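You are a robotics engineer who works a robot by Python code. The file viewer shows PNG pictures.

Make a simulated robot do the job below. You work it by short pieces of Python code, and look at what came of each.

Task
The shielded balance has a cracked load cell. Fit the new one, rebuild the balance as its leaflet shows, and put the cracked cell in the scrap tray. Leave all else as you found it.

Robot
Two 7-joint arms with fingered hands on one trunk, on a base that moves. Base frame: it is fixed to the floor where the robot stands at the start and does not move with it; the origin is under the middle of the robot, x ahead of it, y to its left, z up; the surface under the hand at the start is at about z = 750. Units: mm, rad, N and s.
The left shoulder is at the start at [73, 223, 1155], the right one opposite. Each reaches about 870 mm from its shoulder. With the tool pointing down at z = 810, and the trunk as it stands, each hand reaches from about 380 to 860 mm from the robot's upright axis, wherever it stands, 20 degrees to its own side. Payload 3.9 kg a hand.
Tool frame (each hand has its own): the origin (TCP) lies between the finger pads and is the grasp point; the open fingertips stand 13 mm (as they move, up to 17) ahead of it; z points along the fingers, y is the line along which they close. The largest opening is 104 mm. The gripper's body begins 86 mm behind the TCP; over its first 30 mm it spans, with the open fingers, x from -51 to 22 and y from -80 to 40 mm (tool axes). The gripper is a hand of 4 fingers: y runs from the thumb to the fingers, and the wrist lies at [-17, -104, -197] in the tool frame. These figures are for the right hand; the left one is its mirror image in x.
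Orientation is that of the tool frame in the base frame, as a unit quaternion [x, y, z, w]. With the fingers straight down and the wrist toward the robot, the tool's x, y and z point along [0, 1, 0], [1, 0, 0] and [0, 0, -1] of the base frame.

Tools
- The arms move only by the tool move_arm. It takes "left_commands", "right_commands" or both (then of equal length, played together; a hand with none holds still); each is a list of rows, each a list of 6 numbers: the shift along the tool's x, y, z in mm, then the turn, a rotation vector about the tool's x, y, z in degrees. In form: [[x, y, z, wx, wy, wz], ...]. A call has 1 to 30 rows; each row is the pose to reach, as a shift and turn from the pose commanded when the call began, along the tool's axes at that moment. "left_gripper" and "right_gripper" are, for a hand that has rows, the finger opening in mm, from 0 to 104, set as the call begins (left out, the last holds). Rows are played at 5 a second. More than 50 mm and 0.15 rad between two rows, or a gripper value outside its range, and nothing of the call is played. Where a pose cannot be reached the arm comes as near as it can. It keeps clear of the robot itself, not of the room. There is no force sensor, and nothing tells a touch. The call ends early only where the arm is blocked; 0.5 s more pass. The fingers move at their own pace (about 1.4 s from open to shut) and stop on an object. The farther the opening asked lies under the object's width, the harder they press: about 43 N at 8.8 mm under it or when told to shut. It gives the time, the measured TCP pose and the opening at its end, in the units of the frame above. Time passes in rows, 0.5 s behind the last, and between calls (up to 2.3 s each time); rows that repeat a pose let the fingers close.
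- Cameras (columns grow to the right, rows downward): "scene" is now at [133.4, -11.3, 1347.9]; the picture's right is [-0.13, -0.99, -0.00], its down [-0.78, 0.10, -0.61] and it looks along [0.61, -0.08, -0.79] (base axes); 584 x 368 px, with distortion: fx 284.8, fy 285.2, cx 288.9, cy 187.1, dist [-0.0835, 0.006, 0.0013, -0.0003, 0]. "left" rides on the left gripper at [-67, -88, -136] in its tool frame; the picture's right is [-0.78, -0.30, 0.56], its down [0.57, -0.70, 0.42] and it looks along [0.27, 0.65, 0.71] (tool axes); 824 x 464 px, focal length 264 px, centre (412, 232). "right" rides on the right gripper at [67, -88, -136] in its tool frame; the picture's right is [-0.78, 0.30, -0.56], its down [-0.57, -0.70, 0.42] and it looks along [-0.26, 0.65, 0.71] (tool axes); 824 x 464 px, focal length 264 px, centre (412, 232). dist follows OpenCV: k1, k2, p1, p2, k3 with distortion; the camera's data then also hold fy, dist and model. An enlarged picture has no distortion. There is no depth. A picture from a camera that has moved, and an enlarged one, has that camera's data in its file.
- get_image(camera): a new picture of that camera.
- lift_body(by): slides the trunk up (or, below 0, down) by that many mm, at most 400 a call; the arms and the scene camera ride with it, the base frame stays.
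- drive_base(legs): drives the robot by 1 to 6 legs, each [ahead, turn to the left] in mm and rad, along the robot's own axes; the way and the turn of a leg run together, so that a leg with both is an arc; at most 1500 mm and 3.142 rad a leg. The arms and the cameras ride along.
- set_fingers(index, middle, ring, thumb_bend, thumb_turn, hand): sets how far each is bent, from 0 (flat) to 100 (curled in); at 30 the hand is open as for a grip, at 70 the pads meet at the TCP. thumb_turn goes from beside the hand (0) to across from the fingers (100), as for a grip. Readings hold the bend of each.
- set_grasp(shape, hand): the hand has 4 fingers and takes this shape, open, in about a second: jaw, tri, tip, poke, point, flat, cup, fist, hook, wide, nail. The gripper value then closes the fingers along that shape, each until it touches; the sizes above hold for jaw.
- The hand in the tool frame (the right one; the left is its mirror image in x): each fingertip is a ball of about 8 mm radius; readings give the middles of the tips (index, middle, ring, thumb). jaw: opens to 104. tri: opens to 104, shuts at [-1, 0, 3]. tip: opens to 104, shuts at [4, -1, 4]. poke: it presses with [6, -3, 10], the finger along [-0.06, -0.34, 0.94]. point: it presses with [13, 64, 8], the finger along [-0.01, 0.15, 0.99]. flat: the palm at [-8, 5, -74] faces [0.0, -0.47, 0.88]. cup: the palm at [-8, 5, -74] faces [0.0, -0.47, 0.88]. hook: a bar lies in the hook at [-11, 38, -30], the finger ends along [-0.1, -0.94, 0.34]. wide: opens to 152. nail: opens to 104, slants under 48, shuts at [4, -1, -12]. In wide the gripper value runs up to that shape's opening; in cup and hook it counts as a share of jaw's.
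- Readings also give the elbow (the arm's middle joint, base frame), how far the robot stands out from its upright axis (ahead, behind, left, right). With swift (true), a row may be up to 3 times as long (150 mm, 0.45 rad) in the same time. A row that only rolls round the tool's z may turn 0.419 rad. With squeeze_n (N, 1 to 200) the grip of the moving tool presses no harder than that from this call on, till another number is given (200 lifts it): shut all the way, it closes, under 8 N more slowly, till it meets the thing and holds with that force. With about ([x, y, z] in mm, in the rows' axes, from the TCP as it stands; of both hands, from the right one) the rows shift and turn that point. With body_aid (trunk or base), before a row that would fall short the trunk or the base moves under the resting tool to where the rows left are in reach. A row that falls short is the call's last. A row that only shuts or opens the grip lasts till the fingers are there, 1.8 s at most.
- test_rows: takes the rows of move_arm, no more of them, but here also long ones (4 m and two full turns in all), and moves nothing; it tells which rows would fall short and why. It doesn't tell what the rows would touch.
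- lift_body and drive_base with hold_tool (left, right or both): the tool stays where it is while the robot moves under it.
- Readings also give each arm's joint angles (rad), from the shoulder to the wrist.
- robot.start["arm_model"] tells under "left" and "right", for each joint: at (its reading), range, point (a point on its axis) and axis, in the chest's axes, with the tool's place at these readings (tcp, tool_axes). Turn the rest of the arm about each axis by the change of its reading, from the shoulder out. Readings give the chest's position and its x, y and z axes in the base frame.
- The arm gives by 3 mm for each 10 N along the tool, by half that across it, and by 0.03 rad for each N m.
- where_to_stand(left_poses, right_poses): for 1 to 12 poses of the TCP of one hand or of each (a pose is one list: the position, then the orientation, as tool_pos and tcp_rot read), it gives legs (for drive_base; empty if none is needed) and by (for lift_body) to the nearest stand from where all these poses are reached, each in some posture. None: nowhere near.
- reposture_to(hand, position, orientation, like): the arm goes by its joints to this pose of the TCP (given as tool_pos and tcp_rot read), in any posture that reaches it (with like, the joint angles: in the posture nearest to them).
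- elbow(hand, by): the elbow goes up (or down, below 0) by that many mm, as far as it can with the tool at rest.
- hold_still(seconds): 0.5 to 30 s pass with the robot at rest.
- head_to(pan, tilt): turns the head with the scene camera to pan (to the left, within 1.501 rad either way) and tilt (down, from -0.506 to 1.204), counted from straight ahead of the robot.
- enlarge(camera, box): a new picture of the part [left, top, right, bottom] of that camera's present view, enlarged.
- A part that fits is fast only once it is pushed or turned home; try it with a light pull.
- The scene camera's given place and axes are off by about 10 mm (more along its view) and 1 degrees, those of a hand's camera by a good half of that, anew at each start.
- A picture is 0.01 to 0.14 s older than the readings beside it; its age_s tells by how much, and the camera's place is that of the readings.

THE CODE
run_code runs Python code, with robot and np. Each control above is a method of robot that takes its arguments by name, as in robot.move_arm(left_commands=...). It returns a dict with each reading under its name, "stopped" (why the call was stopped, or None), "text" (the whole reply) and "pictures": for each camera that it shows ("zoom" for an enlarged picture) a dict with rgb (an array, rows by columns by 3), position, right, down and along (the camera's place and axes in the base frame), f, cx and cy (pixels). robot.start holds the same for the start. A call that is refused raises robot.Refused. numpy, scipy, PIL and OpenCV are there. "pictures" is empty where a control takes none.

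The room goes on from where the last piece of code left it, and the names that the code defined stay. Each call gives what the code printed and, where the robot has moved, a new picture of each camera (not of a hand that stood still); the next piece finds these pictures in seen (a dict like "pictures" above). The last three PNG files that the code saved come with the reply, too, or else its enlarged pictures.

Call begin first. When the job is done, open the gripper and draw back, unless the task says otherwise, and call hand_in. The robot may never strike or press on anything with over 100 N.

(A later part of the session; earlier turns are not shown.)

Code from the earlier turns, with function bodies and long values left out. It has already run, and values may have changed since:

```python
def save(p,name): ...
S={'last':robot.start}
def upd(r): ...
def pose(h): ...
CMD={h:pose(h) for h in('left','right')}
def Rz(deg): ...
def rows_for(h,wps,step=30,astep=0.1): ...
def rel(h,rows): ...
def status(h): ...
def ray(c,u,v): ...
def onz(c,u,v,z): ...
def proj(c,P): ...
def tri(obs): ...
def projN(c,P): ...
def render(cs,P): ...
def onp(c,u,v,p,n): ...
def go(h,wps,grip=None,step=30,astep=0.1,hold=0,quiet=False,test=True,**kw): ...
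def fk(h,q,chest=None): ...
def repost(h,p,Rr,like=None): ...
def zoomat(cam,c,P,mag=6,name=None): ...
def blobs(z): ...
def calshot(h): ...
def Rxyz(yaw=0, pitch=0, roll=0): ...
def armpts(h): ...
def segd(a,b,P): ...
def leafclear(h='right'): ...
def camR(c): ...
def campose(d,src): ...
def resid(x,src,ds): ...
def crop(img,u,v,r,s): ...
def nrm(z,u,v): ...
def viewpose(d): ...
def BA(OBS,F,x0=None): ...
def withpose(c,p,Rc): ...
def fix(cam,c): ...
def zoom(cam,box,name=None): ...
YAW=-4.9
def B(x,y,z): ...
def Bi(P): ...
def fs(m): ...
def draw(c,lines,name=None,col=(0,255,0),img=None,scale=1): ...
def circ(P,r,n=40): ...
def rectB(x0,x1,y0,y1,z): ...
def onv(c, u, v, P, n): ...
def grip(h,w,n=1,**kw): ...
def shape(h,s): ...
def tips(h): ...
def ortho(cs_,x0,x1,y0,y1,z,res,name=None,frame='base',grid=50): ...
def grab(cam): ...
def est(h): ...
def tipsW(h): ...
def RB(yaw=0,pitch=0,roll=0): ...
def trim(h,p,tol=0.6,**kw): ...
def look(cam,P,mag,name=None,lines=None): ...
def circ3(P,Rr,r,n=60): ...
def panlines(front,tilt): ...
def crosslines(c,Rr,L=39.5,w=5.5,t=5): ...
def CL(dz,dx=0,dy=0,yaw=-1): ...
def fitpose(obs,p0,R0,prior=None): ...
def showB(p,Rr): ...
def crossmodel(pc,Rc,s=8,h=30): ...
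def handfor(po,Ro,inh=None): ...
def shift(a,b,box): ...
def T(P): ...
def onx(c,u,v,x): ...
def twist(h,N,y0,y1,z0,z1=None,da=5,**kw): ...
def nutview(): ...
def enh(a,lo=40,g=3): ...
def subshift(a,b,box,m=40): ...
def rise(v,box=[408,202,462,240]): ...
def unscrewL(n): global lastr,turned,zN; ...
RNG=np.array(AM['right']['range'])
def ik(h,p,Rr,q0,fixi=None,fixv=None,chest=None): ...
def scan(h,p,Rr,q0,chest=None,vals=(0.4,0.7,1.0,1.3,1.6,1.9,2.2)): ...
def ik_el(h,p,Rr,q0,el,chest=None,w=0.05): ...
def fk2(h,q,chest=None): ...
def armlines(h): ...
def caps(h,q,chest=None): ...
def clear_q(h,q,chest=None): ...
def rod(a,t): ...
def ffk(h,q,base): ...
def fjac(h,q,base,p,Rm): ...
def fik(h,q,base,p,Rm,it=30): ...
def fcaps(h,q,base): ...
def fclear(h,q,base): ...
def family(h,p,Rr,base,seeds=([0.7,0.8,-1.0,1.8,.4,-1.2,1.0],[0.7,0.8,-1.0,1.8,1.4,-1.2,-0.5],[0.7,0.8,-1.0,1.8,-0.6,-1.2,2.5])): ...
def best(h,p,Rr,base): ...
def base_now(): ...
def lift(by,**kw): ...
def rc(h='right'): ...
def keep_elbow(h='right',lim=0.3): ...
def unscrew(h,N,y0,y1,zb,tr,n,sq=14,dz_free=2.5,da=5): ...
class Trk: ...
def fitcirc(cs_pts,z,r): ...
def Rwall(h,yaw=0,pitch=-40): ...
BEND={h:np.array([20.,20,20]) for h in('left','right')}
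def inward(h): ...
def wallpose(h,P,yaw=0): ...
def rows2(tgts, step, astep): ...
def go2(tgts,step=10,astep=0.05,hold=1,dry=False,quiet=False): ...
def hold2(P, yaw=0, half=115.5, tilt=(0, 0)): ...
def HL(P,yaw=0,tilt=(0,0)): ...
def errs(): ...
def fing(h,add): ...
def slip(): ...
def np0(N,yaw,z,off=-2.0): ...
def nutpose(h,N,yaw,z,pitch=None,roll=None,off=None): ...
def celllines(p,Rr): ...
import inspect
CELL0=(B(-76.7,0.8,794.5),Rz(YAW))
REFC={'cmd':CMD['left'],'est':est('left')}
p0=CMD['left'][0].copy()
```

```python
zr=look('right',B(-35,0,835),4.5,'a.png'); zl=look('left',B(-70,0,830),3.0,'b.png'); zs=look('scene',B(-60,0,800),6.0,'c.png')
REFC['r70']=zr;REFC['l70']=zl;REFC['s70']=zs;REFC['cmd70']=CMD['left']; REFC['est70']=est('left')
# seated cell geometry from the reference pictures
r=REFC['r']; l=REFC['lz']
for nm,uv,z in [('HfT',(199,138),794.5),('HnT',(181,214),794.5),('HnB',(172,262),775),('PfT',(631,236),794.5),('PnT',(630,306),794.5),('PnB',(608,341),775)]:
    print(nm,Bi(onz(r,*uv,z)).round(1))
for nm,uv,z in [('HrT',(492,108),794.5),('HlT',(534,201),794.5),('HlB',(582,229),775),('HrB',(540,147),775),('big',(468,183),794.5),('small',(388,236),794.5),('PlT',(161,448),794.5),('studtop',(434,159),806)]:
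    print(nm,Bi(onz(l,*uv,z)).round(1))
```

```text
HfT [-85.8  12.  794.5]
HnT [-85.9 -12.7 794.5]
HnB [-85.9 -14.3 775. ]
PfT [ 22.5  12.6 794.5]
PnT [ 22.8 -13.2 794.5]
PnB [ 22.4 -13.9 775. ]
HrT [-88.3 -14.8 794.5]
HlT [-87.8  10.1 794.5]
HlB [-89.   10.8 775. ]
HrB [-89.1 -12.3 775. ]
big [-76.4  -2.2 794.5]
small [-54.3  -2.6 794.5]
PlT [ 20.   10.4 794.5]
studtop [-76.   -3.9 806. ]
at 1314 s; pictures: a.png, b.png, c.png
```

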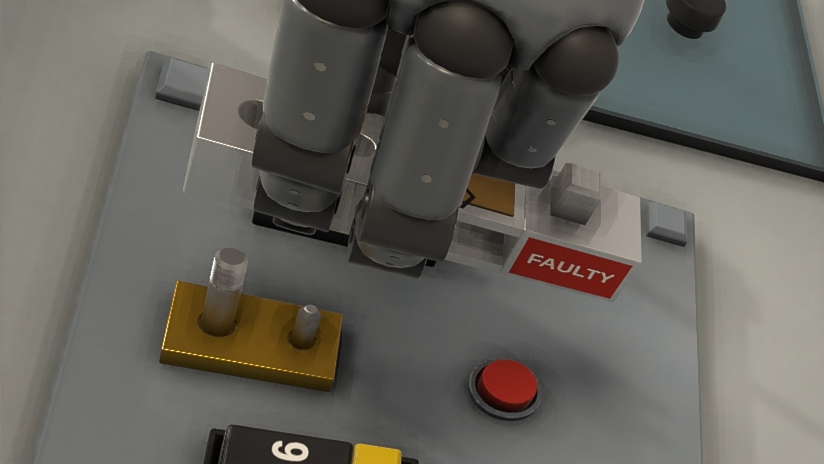

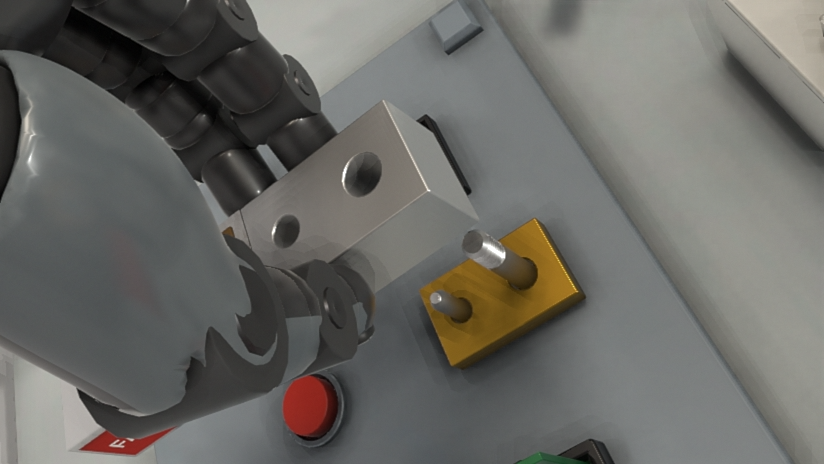

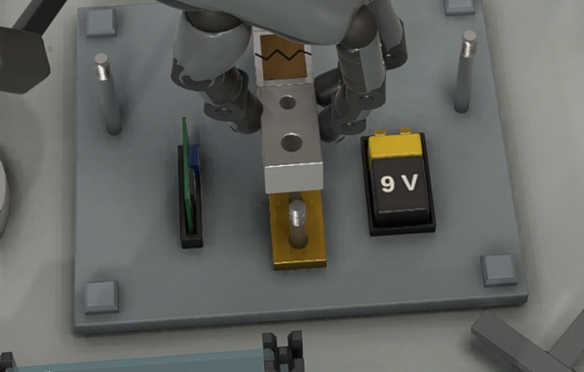

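```python
CM={'HL':(-12,12.5,0),'HR':(-12,-12.5,0),'HLb':(-12,12.5,-21),'HRb':(-12,-12.5,-21),'PL':(96.3,12.5,0),'PR':(96.3,-12.5,0),'PLb':(96.3,12.5,-21),'PRb':(96.3,-12.5,-21),'big':(0,0,0),'small':(22,0,0)}
def cellfit(obs,p0,R0,prior=None):
    p,Rr=fitpose([(c,np.array(CM[k],float),u,v) for c,k,u,v in obs],p0,R0,prior)
    print('cell B',Bi(p).round(1),'ypr',(Rz(YAW).inv()*Rr).as_euler('ZYX',degrees=True).round(1)); return p,Rr
r=REFC['r']; l=REFC['lz']
print('seated R'); sR=cellfit([(r,'HL',199,138),(r,'HR',181,214),(r,'HRb',172,262),(r,'PL',631,236),(r,'PR',630,306),(r,'PRb',608,341)],*CELL0)
print('seated L'); sL=cellfit([(l,'HR',492,108),(l,'HL',534,201),(l,'HLb',582,229),(l,'HRb',540,147),(l,'big',468,183),(l,'small',388,236),(l,'PL',161,448)],*CELL0)
print('held R'); hR=cellfit([(zr,'HL',212,63),(zr,'HR',198,138),(zr,'HRb',184,190),(zr,'PL',640,198),(zr,'PR',640,261),(zr,'PRb',617,298)],CELL0[0]+[0,0,70],CELL0[1])
print('held L'); hL=cellfit([(zl,'HR',384,101),(zl,'HL',428,190),(zl,'HLb',479,219),(zl,'big',362,173),(zl,'small',286,231),(zl,'PL',68,451)],CELL0[0]+[0,0,70],CELL0[1])
print('stud top',Bi(tri([(zr,230,256),(zl,474,242)])), 'pin top',Bi(tri([(zr,309,310),(zl,437,298)])))
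print('stud base',Bi(tri([(zr,218,322),(zl,520,273)])), 'pin base',Bi(tri([(zr,302,337),(zl,459,310)])))
```

```text
seated R
fit res px [-0. -0. -0.  1.  0. -1.  0.  1.  0. -1. -0.  0.]
cell B [-73.8  -1.2 795.6] ypr [ 0.2  0.2 -0.5]
seated L
fit res px [ 0.  0.  1. -2.  0.  3. -1. -1. -1. -0.  0.  1.  0. -0.]
cell B [-76.4  -2.1 795. ] ypr [-0.   0.6  2.2]
held R
fit res px [ 1. -0. -1. -0.  1.  1.  0. -2.  1. -0. -2.  2.]
cell B [-74.4   0.4 863.8] ypr [0.9 1.6 1.3]
held L
fit res px [ 0. -1.  1. -2. -1.  1. -0.  2. -0.  1.  0. -0.]
cell B [-76.3   0.3 863.2] ypr [1.6 2.1 1.7]
Traceback (most recent call last):
  File "code117", line 11, in <module>
    print('stud top',Bi(tri([(zr,230,256),(zl,474,242)])), 'pin top',Bi(tri([(zr,309,310),(zl,437,298)])))
                     ~~^^^^^^^^^^^^^^^^^^^^^^^^^^^^^^^^^^
  File "code22", line 18, in Bi
    def Bi(P): return Rz(-YAW).apply(np.array(P)-C0)
                                     ~~~~~~~~^^^
ValueError: setting an array element with a sequence. The requested array has an inhomogeneous shape after 1 dimensions. The detected shape was (2,) + inhomogeneous part.
at 1314 s; pictures: none, as the robot has not moved
```

```python
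for nm,o in [('stud top',[(zr,230,256),(zl,474,242)]),('pin top',[(zr,309,310),(zl,437,298)]),('stud base',[(zr,218,322),(zl,520,273)]),('pin base',[(zr,302,337),(zl,459,310)])]:
    t=tri(o); print(nm,Bi(t[0]).round(1),t[1])
print('R only',Bi(onz(zr,230,256,806)).round(1),Bi(onz(zr,309,310,787)).round(1),Bi(onz(zr,218,322,774)).round(1),Bi(onz(zr,302,337,774)).round(1))
print('L only',Bi(onz(zl,474,242,806)).round(1),Bi(onz(zl,437,298,787)).round(1),Bi(onz(zl,520,273,774)).round(1),Bi(onz(zl,459,310,774)).round(1))
Rpk=Rxyz(-90,1,0)
go('left',[(np.array([500,-130,872.]),None),(np.array([450,-172,872.]),Rpk),(np.array([302,-174,860.]),Rpk)],step=15)
cs=grab('scene'); look('scene',np.array([340,-170,780.]),2.5,'a.png',celllines(np.array([281,-174,770.]),Rz(0))); look('left',np.array([330,-174,800.]),1.3,'b.png',celllines(np.array([281,-174,770.]),Rz(0)));
```

```text
stud top [-75.6  -0.9 806.1] [0.95 0.95]
pin top [-53.7  -0.9 788.5] [0.94 0.94]
stud base [-75.   -1.  773.1] [1.04 1.04]
pin base [-53.3  -0.8 773.6] [0.97 0.97]
R only [-74.7  -0.5 806. ] [-52.6   0.6 787. ] [-74.   -1.3 774. ] [-52.4  -0.7 774. ]
L only [-76.5  -1.1 806. ] [-54.1  -1.7 787. ] [-76.2  -0.8 774. ] [-54.4  -0.7 774. ]
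left pos [ 301.2 -170.6  859. ] err [-0.8  3.4 -1. ] aerr [ 0.1 -0.1 -0.2] w 18.9 q [0.735, 0.382, -1.545, 1.862, 0.609, -0.789, 0.164] t 1318.5
at 1318 s; pictures: scene, left, a.png, b.png
```

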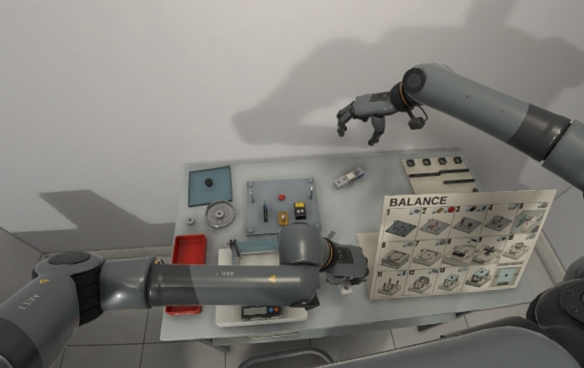

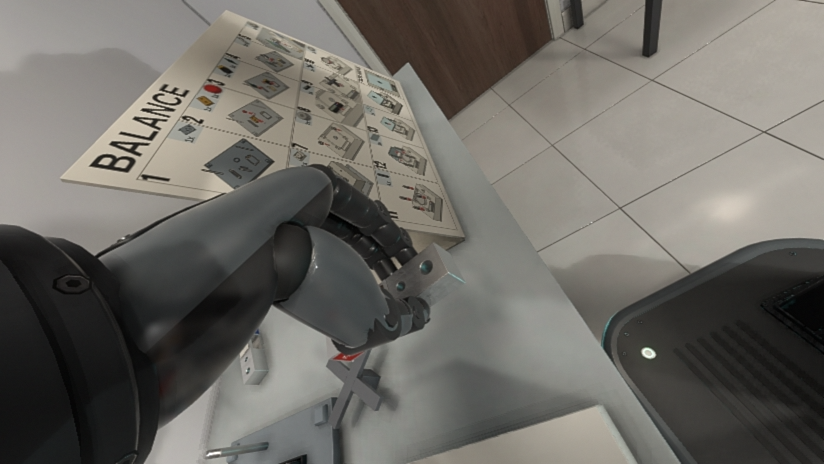

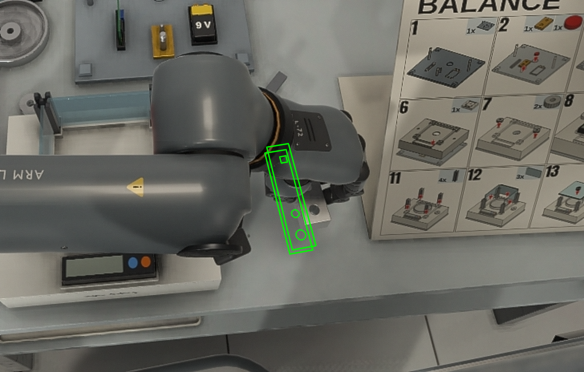

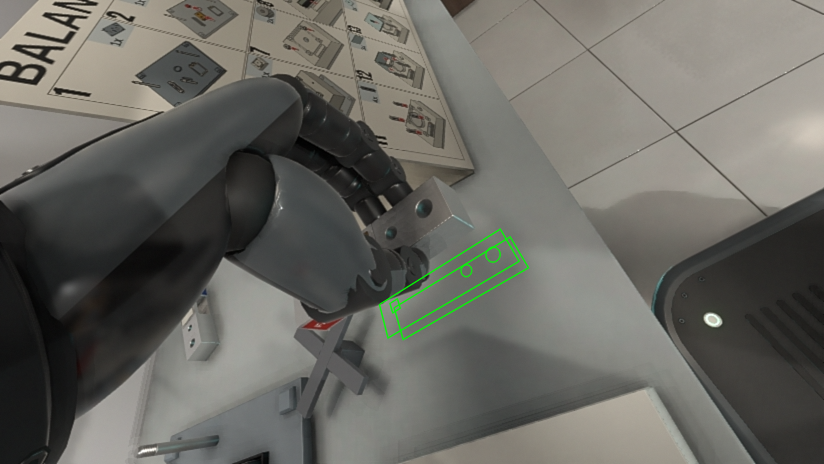

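```python
print(S['left_elbow'],S['chest position'])
HP=np.array([np.array([369,20,0])+Rz(YAW).apply([sx*57+dx,sy*57+dy,z]) for sx in(-1,1) for sy in(-1,1) for dx in(-9,9) for dy in(-9,9) for z in (885,870,850)])
b=base_now(); q=np.array(S['left_joint angles'])
for z in (860,820,790,768):
    q,_=fik('left',q,b,np.array([302,-174,z]),Rpk.as_matrix(),30)
    print(z,[(n,int(segd(a,bb,HP)-r)) for n,a,bb,r in fcaps('left',q,b)],'leaflet',int(fclear('left',q,b)))
```

```text
[281.1, 280.6, 1113.2] [0.3, -0.5, 1314.7]
860 [('upper', 235), ('elb', 150), ('fore', 123), ('barrel', 121), ('wrist', 84), ('palm', 87), ('cam', 112)] leaflet 53
820 [('upper', 222), ('elb', 131), ('fore', 86), ('barrel', 83), ('wrist', 53), ('palm', 59), ('cam', 80)] leaflet 42
790 [('upper', 213), ('elb', 117), ('fore', 58), ('barrel', 54), ('wrist', 34), ('palm', 45), ('cam', 57)] leaflet 36
768 [('upper', 205), ('elb', 107), ('fore', 39), ('barrel', 34), ('wrist', 21), ('palm', 40), ('cam', 41)] leaflet 34
at 1318 s; pictures: none, as the robot has not moved
```

```python
Rpk=Rxyz(-90,0,0)
go('left',[(np.array([300,-180,850.]),Rpk),(np.array([300,-180,795.]),Rpk)],step=10,hold=1)
b=base_now(); q=np.array(S['left_joint angles']); print([(n,int(segd(a,bb,HP)-r)) for n,a,bb,r in fcaps('left',q,b)],'leaflet',int(fclear('left',q,b)))
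look('scene',np.array([340,-120,820.]),2.5,'a.png'); look('right',np.array([340,-120,850.]),1.5,'b.png');
```

```text
left pos [ 301.2 -179.7  793.6] err [ 1.2  0.3 -1.4] aerr [-0.1  0.1 -0.5] w 18.9 q [0.677, 0.286, -1.6, 1.641, 0.586, -0.672, 0.11] t 1320.5
[('upper', 209), ('elb', 116), ('fore', 65), ('barrel', 62), ('wrist', 43), ('palm', 54), ('cam', 65)] leaflet 30
at 1320 s; pictures: scene, left, a.png, b.png
```

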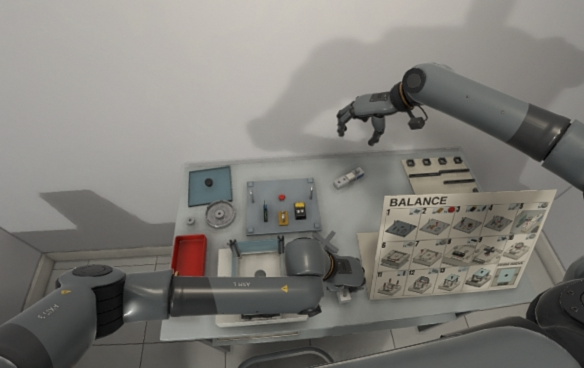

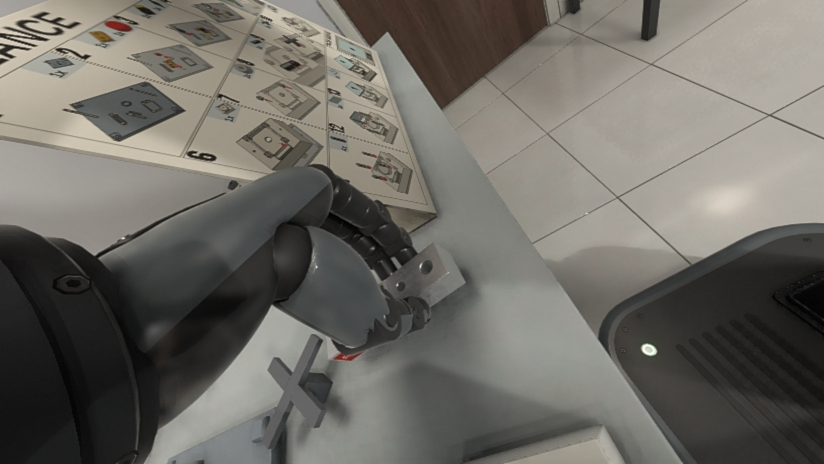

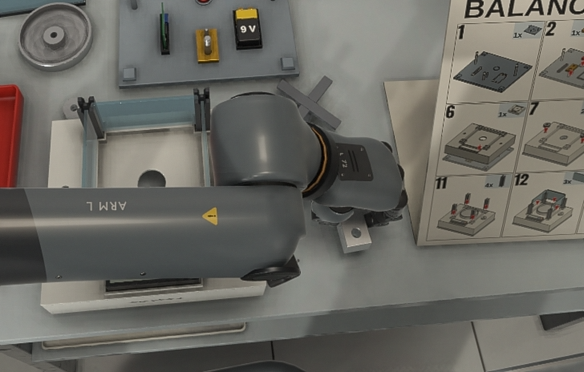

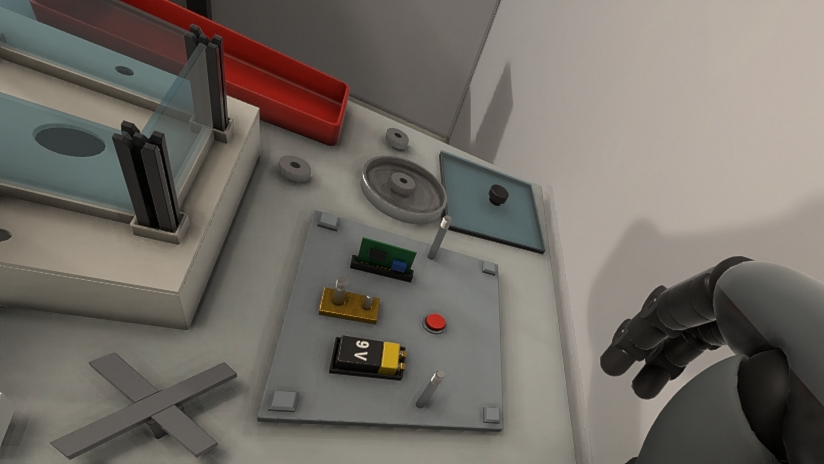

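```python
ref=grab('left'); za=zoomat('left',ref,np.array([300,-180,795.]),3.0)
go('left',[(np.array([300,-180,776.]),Rpk)],step=5,hold=1)
go('left',[(np.array([300,-180,771.]),Rpk)],step=2,hold=2)
print(est('left')[0])
look('left',np.array([300,-180,771.]),3,'a.png'); look('scene',np.array([300,-180,771.]),6,'b.png');
```

```text
left pos [ 300.1 -179.7  774.9] err [ 0.1  0.3 -1.1] aerr [-0.1  0.1 -0.5] w 18.9 q [0.66, 0.262, -1.614, 1.573, 0.585, -0.63, 0.089] t 1321.6
left pos [ 298.7 -178.6  769.7] err [-1.3  1.4 -1.3] aerr [-0.3 -0.3 -0.5] w 18.9 q [0.653, 0.26, -1.618, 1.562, 0.579, -0.618, 0.084] t 1322.6
[ 298.81 -179.56  770.05]
at 1323 s; pictures: scene, left, a.png, b.png
```

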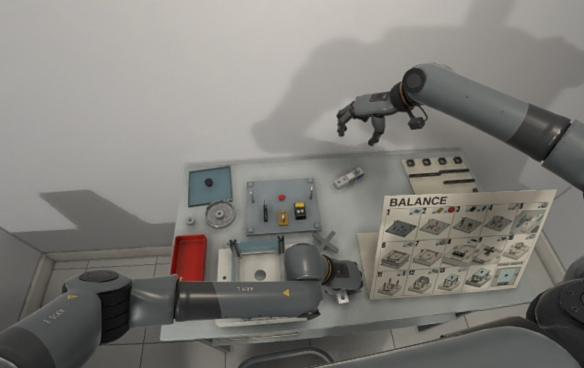

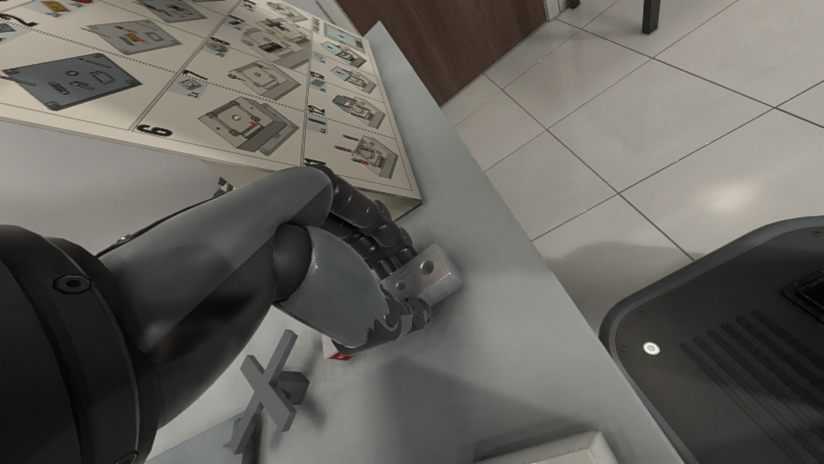

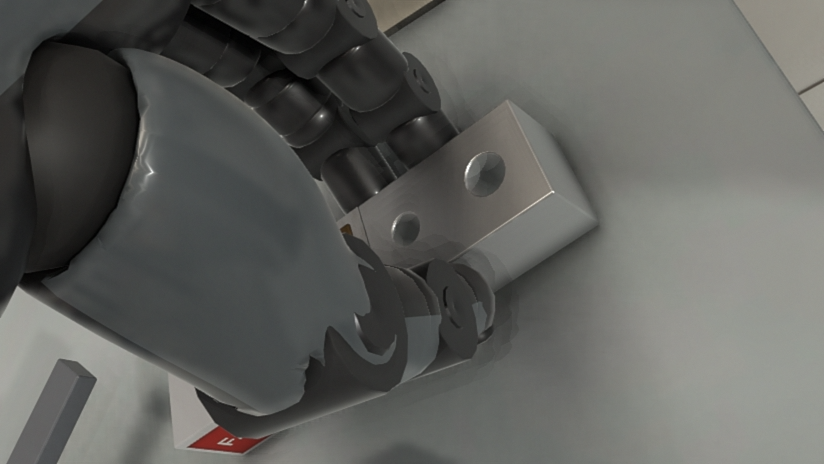

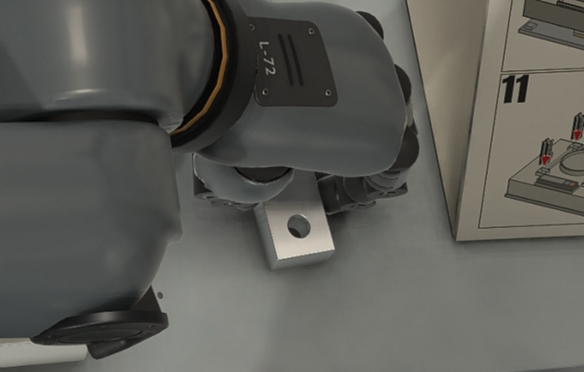

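```python
go('left',[(np.array([300,-180,769.3]),Rpk)],step=2,hold=1)
grip('left',36,squeeze_n=4)
go('left',[(np.array([300,-180,800.]),Rpk)],step=6,hold=0)
go('left',[(np.array([300,-176,880.]),Rpk)],step=20,hold=1)
zl=look('left',np.array([320,-180,771.]),2.5,'a.png',celllines(np.array([279.5,-180,771.]),Rz(0)));
```

```text
left pos [ 298.7 -178.6  769.5] err [-1.3  1.4  0.2] aerr [-0.3 -0.3 -0.5] w 18.9 q [0.653, 0.26, -1.618, 1.56, 0.579, -0.618, 0.084] t 1323.1
left pos [ 299.8 -178.9  800.3] err [-0.2  1.1  0.3] aerr [-0.2 -0.2 -0.5] w 36.3 q [0.691, 0.295, -1.606, 1.66, 0.583, -0.675, 0.129] t 1326.0
left pos [ 298.4 -175.   877.9] err [-1.6  1.  -2.1] aerr [-0.2 -0.2 -0.5] w 36.3 q [0.763, 0.38, -1.532, 1.908, 0.623, -0.843, 0.192] t 1327.7
at 1328 s; pictures: scene, left, a.png
```

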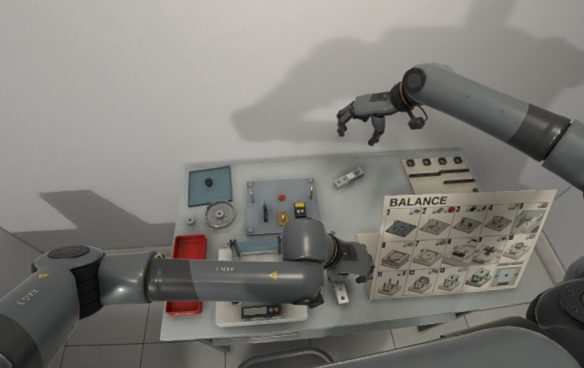

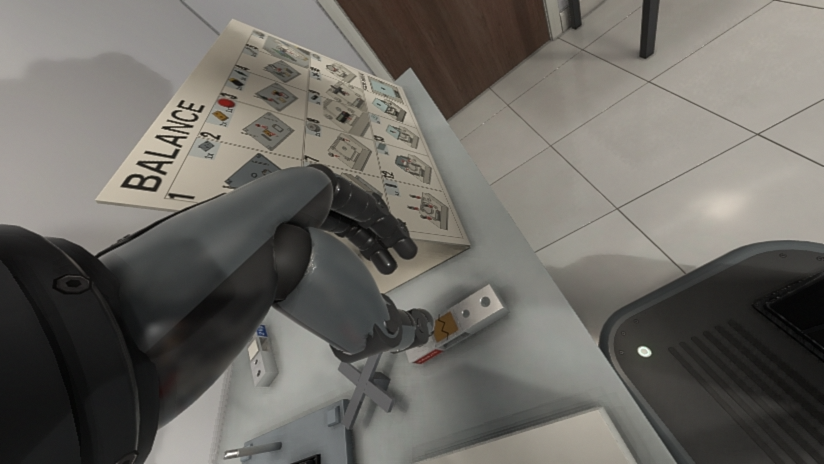

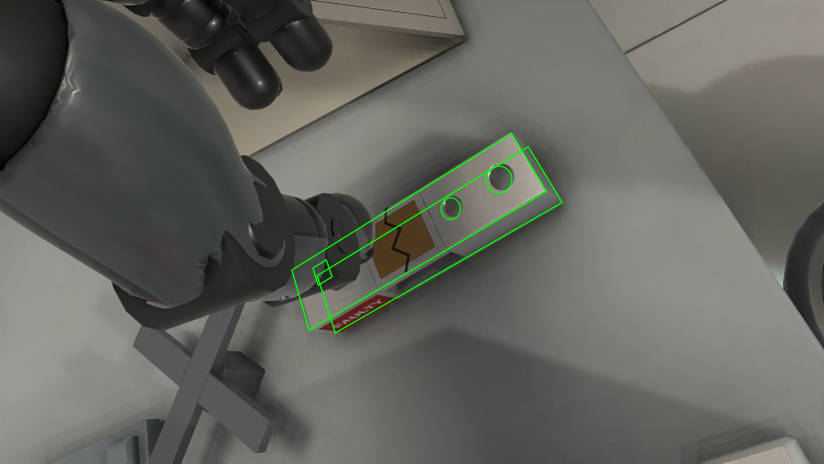

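```python
OLD=(np.array([280,-180,771.]),Rz(0))
go('left',[(np.array([380,-160,930.]),None),(np.array([500,-40,960.]),Rxyz(-80,10))],step=30)
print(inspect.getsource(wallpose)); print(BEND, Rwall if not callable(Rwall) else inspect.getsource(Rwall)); print(RNG)
shape('right','jaw'); grip('right',104,squeeze_n=200)
for k in range(2):
    r=upd(robot.set_fingers(hand='right',index=17,middle=19.5,ring=100,thumb_bend=100,thumb_turn=0))
print(S['right_bend'],S['right_fingertips'])
```

```text
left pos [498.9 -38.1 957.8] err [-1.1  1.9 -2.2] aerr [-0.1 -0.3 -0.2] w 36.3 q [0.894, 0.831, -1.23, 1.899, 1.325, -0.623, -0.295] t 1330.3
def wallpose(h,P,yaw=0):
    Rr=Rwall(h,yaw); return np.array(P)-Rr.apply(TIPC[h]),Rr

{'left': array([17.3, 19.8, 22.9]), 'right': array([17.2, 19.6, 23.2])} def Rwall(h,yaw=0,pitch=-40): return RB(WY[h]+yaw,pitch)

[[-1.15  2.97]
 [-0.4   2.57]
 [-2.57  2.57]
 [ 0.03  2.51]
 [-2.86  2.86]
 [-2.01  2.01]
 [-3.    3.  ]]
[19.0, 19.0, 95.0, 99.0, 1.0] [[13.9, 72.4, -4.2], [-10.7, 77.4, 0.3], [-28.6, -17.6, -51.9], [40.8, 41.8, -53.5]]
at 1334 s; pictures: scene, right, left
```

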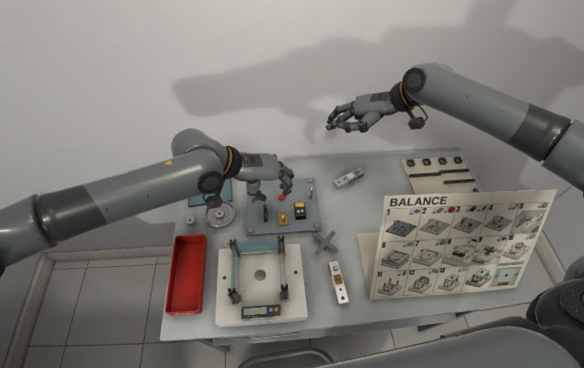

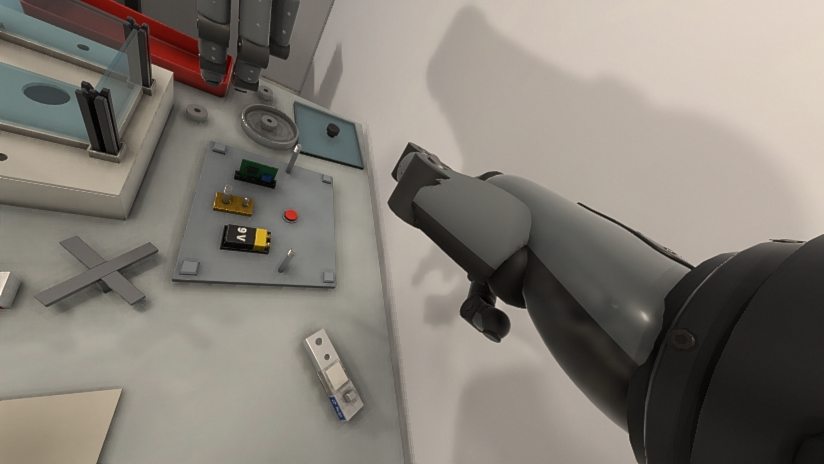

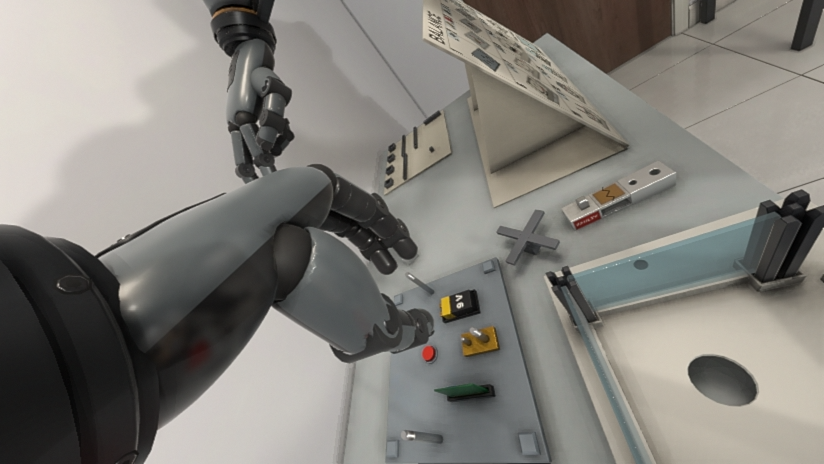

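```python
for k in range(2):
    r=upd(robot.set_fingers(hand='right',index=17,middle=100,ring=100,thumb_bend=100,thumb_turn=0))
print(S['right_bend'],S['right_fingertips'])
TI=np.array(S['right_fingertips'][0])
def ipose(P,yaw,pitch=-40,roll=0):
    Rr=Rxyz(yaw,pitch,roll); return np.array(P,float)-Rr.apply(TI),Rr
b=base_now()
for P in ([631,-262,778],[631,-225,778],[570,-225,778],[520,-225,778]):
  for pitch in(-40,-30):
    out=[]
    for yaw in (-20,0,20,40,60):
        p,Rr=ipose(P,yaw,pitch); fam=family('right',p,Rr,b)
        if not fam: out.append((yaw,None)); continue
        cl=[fclear('right',q,b) for q in fam]; i=int(np.argmax(cl)); out.append((yaw,int(cl[i]),round(float(fam[i][1]),2),round(float(fam[i][5]),2)))
    print(P,pitch,out)
```

```text
[19.0, 95.0, 100.0, 100.0, 1.0] [[13.9, 72.4, -4.2], [-11.5, -13.8, -47.2], [-29.8, -10.6, -60.5], [40.8, 41.8, -53.5]]
[631, -262, 778] -40 [(-20, 115, 0.53, -0.69), (0, 119, 0.5, -0.74), (20, 122, 0.46, -0.79), (40, 122, 0.41, -0.85), (60, 117, 0.38, -0.91)]
[631, -262, 778] -30 [(-20, 64, 0.62, -0.4), (0, 74, 0.64, -0.4), (20, 96, 0.6, -0.45), (40, 105, 0.56, -0.57), (60, 115, 0.47, -0.74)]
[631, -225, 778] -40 [(-20, 119, 0.49, -0.68), (0, 123, 0.45, -0.72), (20, 127, 0.42, -0.77), (40, 128, 0.37, -0.82), (60, 127, 0.32, -0.88)]
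[631, -225, 778] -30 [(-20, 72, 0.56, -0.4), (0, 77, 0.59, -0.39), (20, 95, 0.55, -0.43), (40, 109, 0.51, -0.54), (60, 112, 0.44, -0.69)]
[570, -225, 778] -40 [(-20, 70, 0.62, -0.49), (0, 77, 0.6, -0.52), (20, 83, 0.61, -0.57), (40, 86, 0.55, -0.57), (60, 75, 0.52, -0.6)]
[570, -225, 778] -30 [(-20, 14, 0.22, -1.52), (0, 8, 0.89, -0.51), (20, 22, 0.78, -0.34), (40, 54, 0.68, -0.33), (60, 55, 0.62, -0.43)]
[520, -225, 778] -40 [(-20, 18, 0.79, -0.45), (0, 24, 0.77, -0.46), (20, 33, 0.74, -0.48), (40, 43, 0.71, -0.5), (60, 34, 0.95, -0.96)]
[520, -225, 778] -30 [(-20, 7, 0.43, -1.5), (0, 5, 0.21, -1.54), (20, -3, 0.15, -1.54), (40, -6, 1.1, -0.79), (60, 11, 1.05, -0.86)]
at 1337 s; pictures: scene
```

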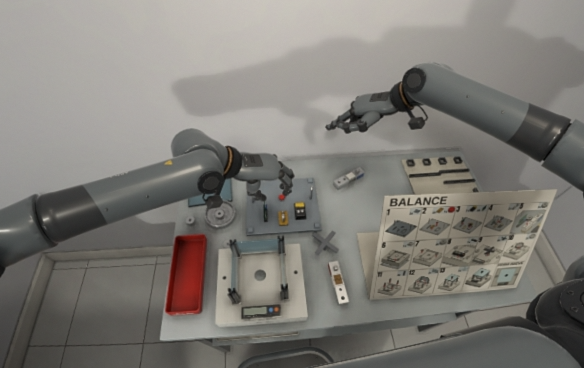

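```python
go('left',[(np.array([540,-10,950.]),Rxyz(-10,10))],step=30,hold=1)
NEW=(np.array([630.6,-262.2,771.]),Rz(-67.4))
zr=look('right',np.array([645,-300,770.]),4,'a.png',celllines(*NEW)); zl=look('left',np.array([645,-300,770.]),4,'b.png',celllines(*NEW)); zs=look('scene',np.array([645,-300,770.]),6,'c.png',celllines(*NEW))
```

```text
left pos [541.2  -7.8 949.5] err [ 1.2  2.2 -0.5] aerr [-0.1 -0.1 -0.4] w 36.3 q [0.428, 0.449, -1.002, 1.861, -0.105, -1.22, 1.07] t 1340.2
at 1340 s; pictures: scene, left, a.png, b.png, c.png
```

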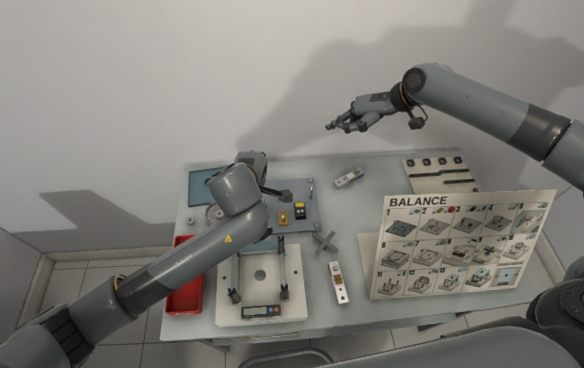

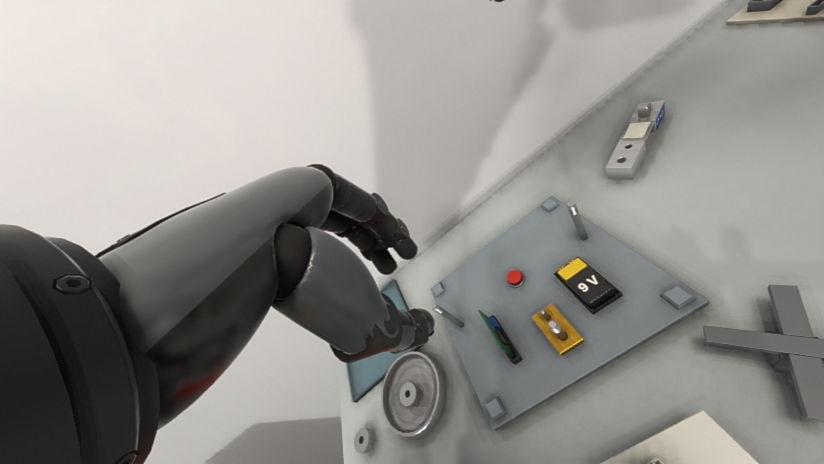

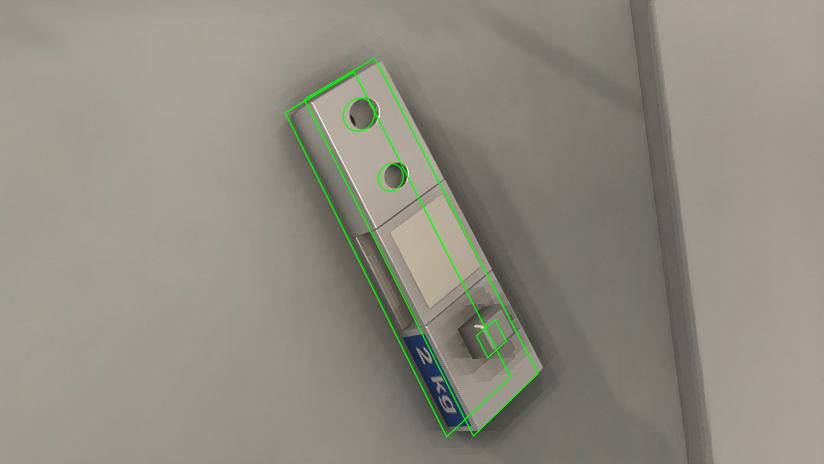

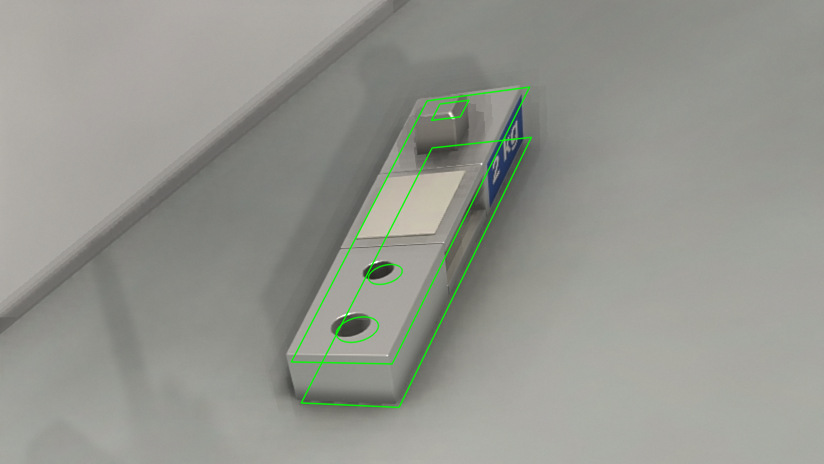

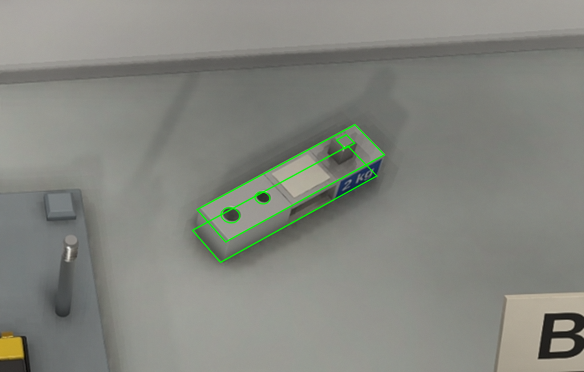

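```python
t=tri([(zr,364,113),(zl,351,325),(zs,231,215)]); print(t)
HN=np.array([632.,-262,771.5])
go('right',[ipose([650,-250,960],45,-15)],step=30); print(rc())
go('right',[ipose([640,-258,900],30,-35)],step=30); print(rc())
go('right',[ipose([632,-262,850],20,-42)],step=30); print(rc())
go('right',[ipose([632,-262,800],20,-42)],step=15,hold=1); print(rc())
tp=tipsW('right')[0]; print(tp)
L=[circ(HN,5),[tp],[np.array([tp[0],tp[1],771.5])]]
zr=look('right',HN,3,'a.png',L); zl=look('left',HN+[0,0,15],6,'b.png',L); zs=look('scene',HN+[0,0,15],6,'c.png',L)
```

```text
(array([ 631.61, -262.26,  771.8 ]), array([0.37, 0.88, 1.22]))
right pos [ 610.8 -309.3  973.8] err [ 1.19  0.75 -0.88] aerr [-0.3  0.1 -0.1] w 48.9 q [0.874, 1.161, -1.023, 1.552, 1.496, -1.019, -0.276] t 1341.3
140
right pos [ 593.2 -302.3  939.8] err [-0.3  -1.4   1.71] aerr [-0.2  0.3 -0.1] w 48.9 q [0.991, 0.948, -1.169, 1.333, 1.377, -1.295, 0.051] t 1342.9
143
right pos [ 581.7 -295.4  895.8] err [-1.85 -0.98  0.48] aerr [-0.   0.1 -0.1] w 48.9 q [0.986, 0.808, -1.211, 1.143, 1.367, -1.339, 0.166] t 1344.2
112
right pos [ 581.6 -295.   844.4] err [-1.95 -0.58 -0.92] aerr [-0.2  0.2  0. ] w 48.9 q [0.969, 0.689, -1.265, 0.955, 1.37, -1.244, 0.098] t 1345.5
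82
[ 633.97 -261.37  798.08]
at 1345 s; pictures: scene, right, a.png, b.png, c.png
```

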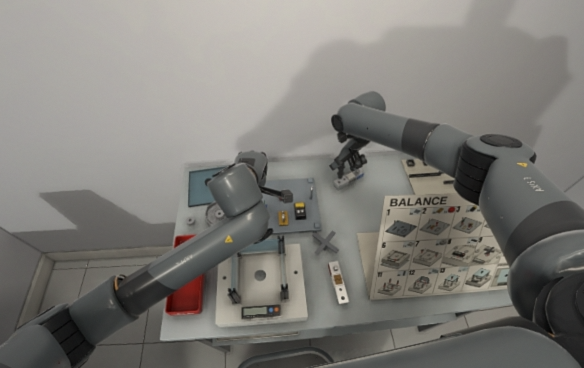

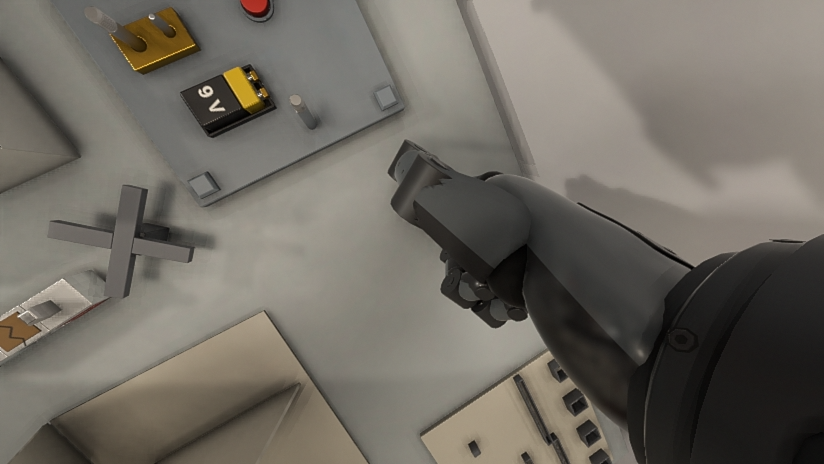

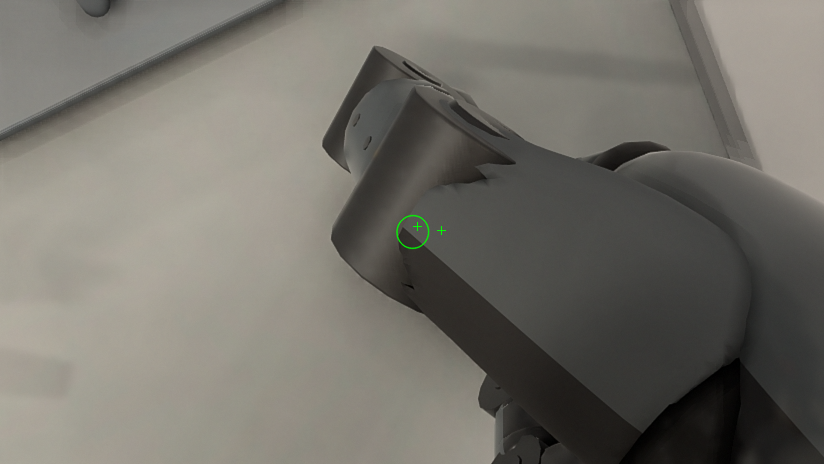

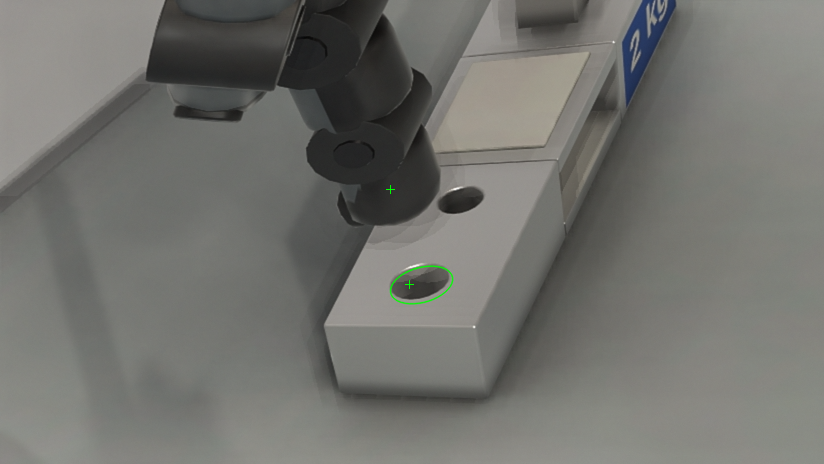

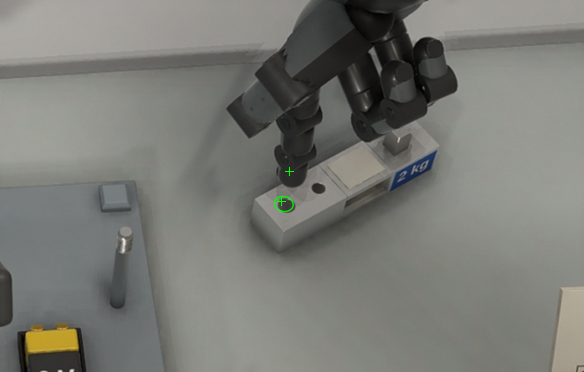

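```python
print(S['right_elbow'])
r=upd(robot.elbow(hand='right',by=40)); print(S['right_elbow'],rc(),S['right_joint angles'])
tp=tipsW('right')[0]; print(tp)
PI=np.array([631.,-262,785]); go('right',[ipose(PI,20,-42)],step=5,hold=1); tp=tipsW('right')[0]; print(tp,rc())
L=[circ(HN,5),[tp],[np.array([tp[0],tp[1],771.5])]]
zl=look('left',HN+[0,0,8],6,'b.png',L); zs=look('scene',HN+[0,0,8],6,'c.png',L)
```

```text
[319.6, -343.4, 1208.3]
[341.0, -338.1, 1243.7] 107 [1.138, 0.709, -1.627, 0.955, 1.663, -1.096, 0.106]
[ 634.22 -261.6   798.69]
right pos [ 582.2 -294.5  830.3] err [-0.35 -0.08 -0.02] aerr [0.  0.1 0.1] w 48.9 q [1.112, 0.667, -1.616, 0.89, 1.66, -1.084, 0.08] t 1347.8
[ 633.07 -261.37  783.98] 97
at 1348 s; pictures: scene, right, b.png, c.png
```

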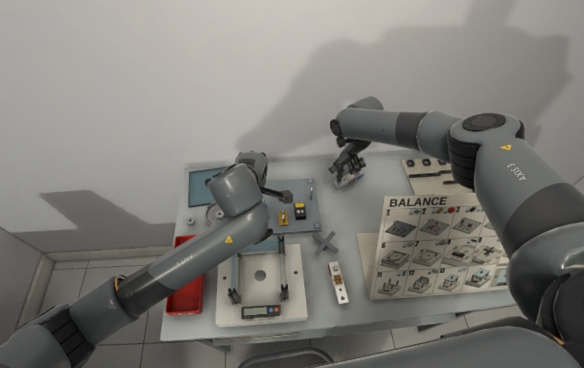

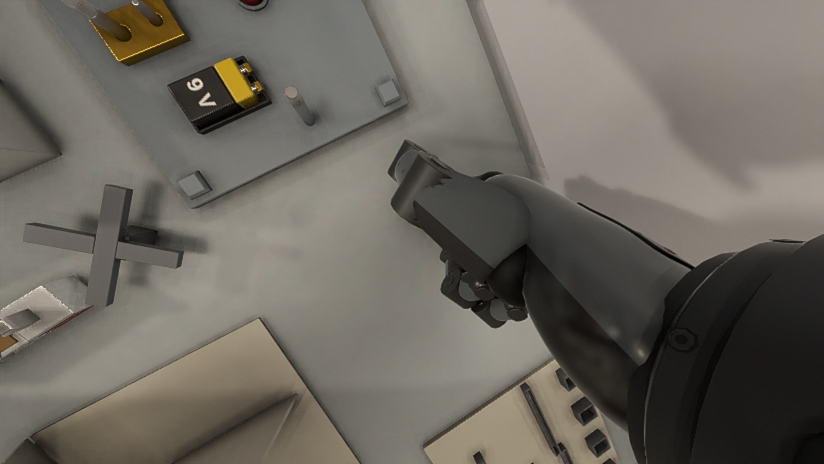

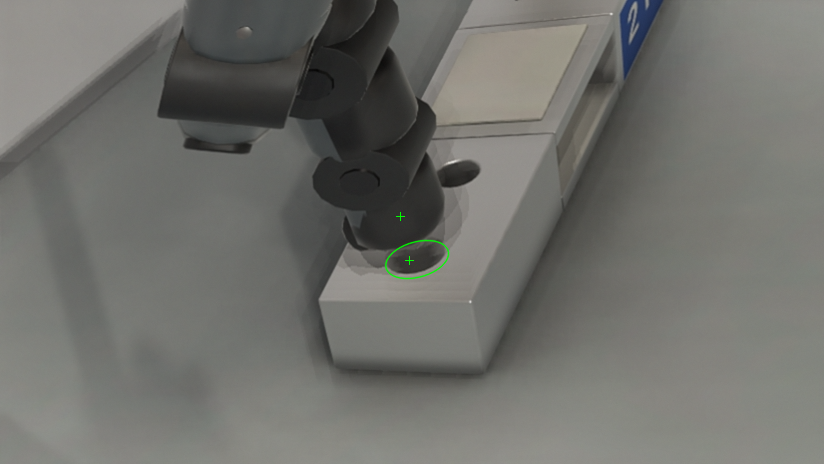

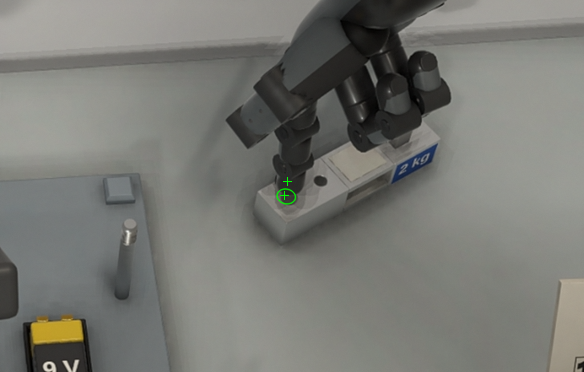

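```python
for z in (783,779,777,775):
    PI=np.array([629.,-262.3,z]); go('right',[ipose(PI,20,-42)],step=2,hold=1,quiet=True); tp=tipsW('right')[0]; print(z,tp,S['right_fingertips'][0],S['right_bend'][0],(est('right')[0]-CMD['right'][0]).round(1))
L=[circ(HN,5),[tp]]
zl=look('left',HN+[0,0,8],6,'b.png',L); zs=look('scene',HN+[0,0,8],6,'c.png',L)
```

```text
783 [ 631.87 -261.49  781.08] [13.5, 75.4, -5.3] 17.0 [ 0.1  0.1 -0.6]
779 [ 634.58 -260.42  778.34] [14.2, 78.8, -7.8] 15.0 [-1.1 -1.   0.6]
777 [ 640.45 -256.53  779.52] [15.6, 81.9, -11.1] 13.0 [ 0.6 -0.1  2.9]
775 [ 639.98 -257.82  779.46] [14.9, 81.0, -9.9] 14.0 [ 1.  -0.3  4.7]
at 1351 s; pictures: scene, right, b.png, c.png
```

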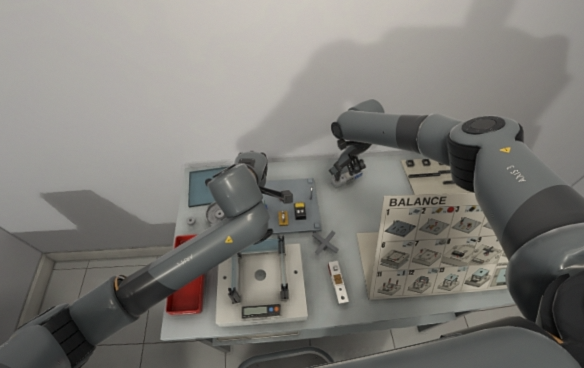

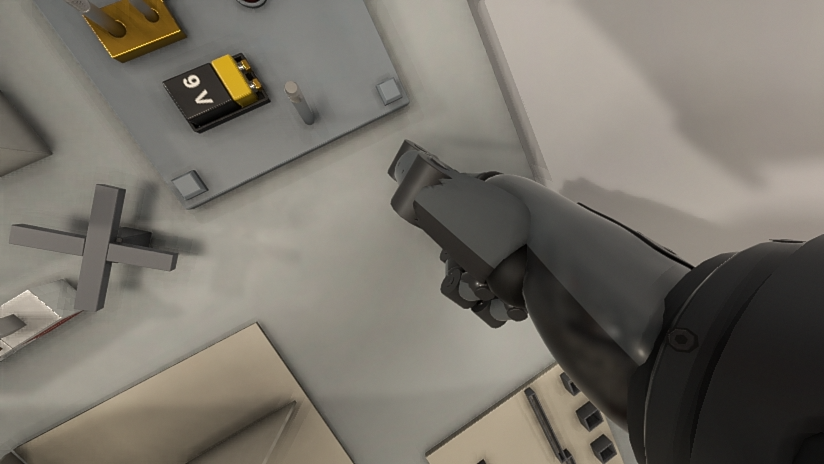

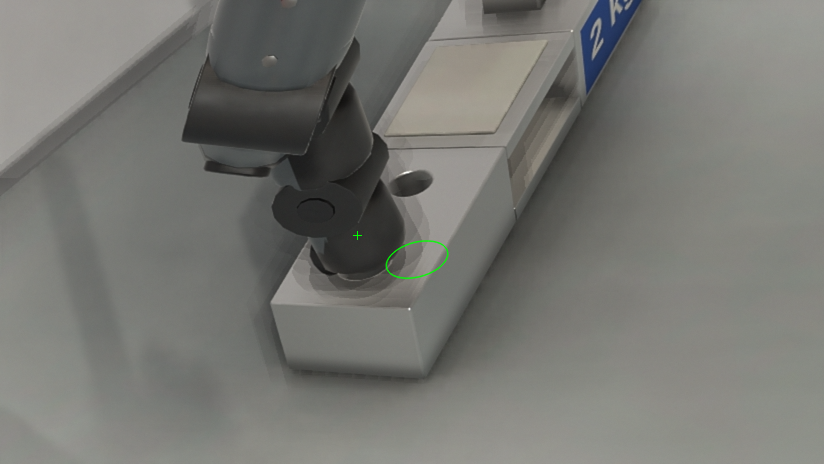

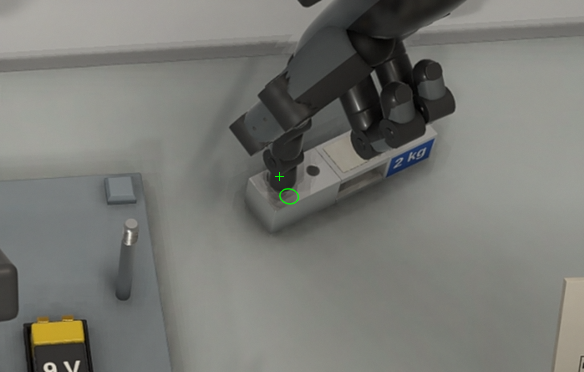

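```python
def drag(P,yaw,step=4):
    global PI
    PI=np.array(P,float); go('right',[ipose(PI,yaw,-42)],step=step,astep=0.04,hold=1,quiet=True); tp=tipsW('right')[0]
    print(PI,'tip',tp.round(1),S['right_fingertips'][0],'err',(est('right')[0]-CMD['right'][0]).round(1),'rc',rc()); return tp
drag([629,-262.3,777.5],20)
tp=drag([629,-247,777.5],20)
tp=drag([627,-230,777.5],20)
zl=look('left',tp+[10,-30,0],3.5,'b.png',[[tp]]); zs=look('scene',tp,5,'c.png',[[tp]])
```

```text
[ 629.  -262.3  777.5] tip [ 639.9 -257.9  779.6] [14.9, 81.0, -9.9] err [ 0.9 -0.6  2.3] rc 90
[ 629.  -247.   777.5] tip [ 643.2 -244.9  779.8] [14.7, 83.0, -11.9] err [ 1.4 -2.9  2.6] rc 90
[ 627.  -230.   777.5] tip [ 642.8 -225.3  778.2] [15.1, 83.8, -11.6] err [ 2.6 -0.7  1.8] rc 88
at 1354 s; pictures: scene, right, b.png, c.png
```

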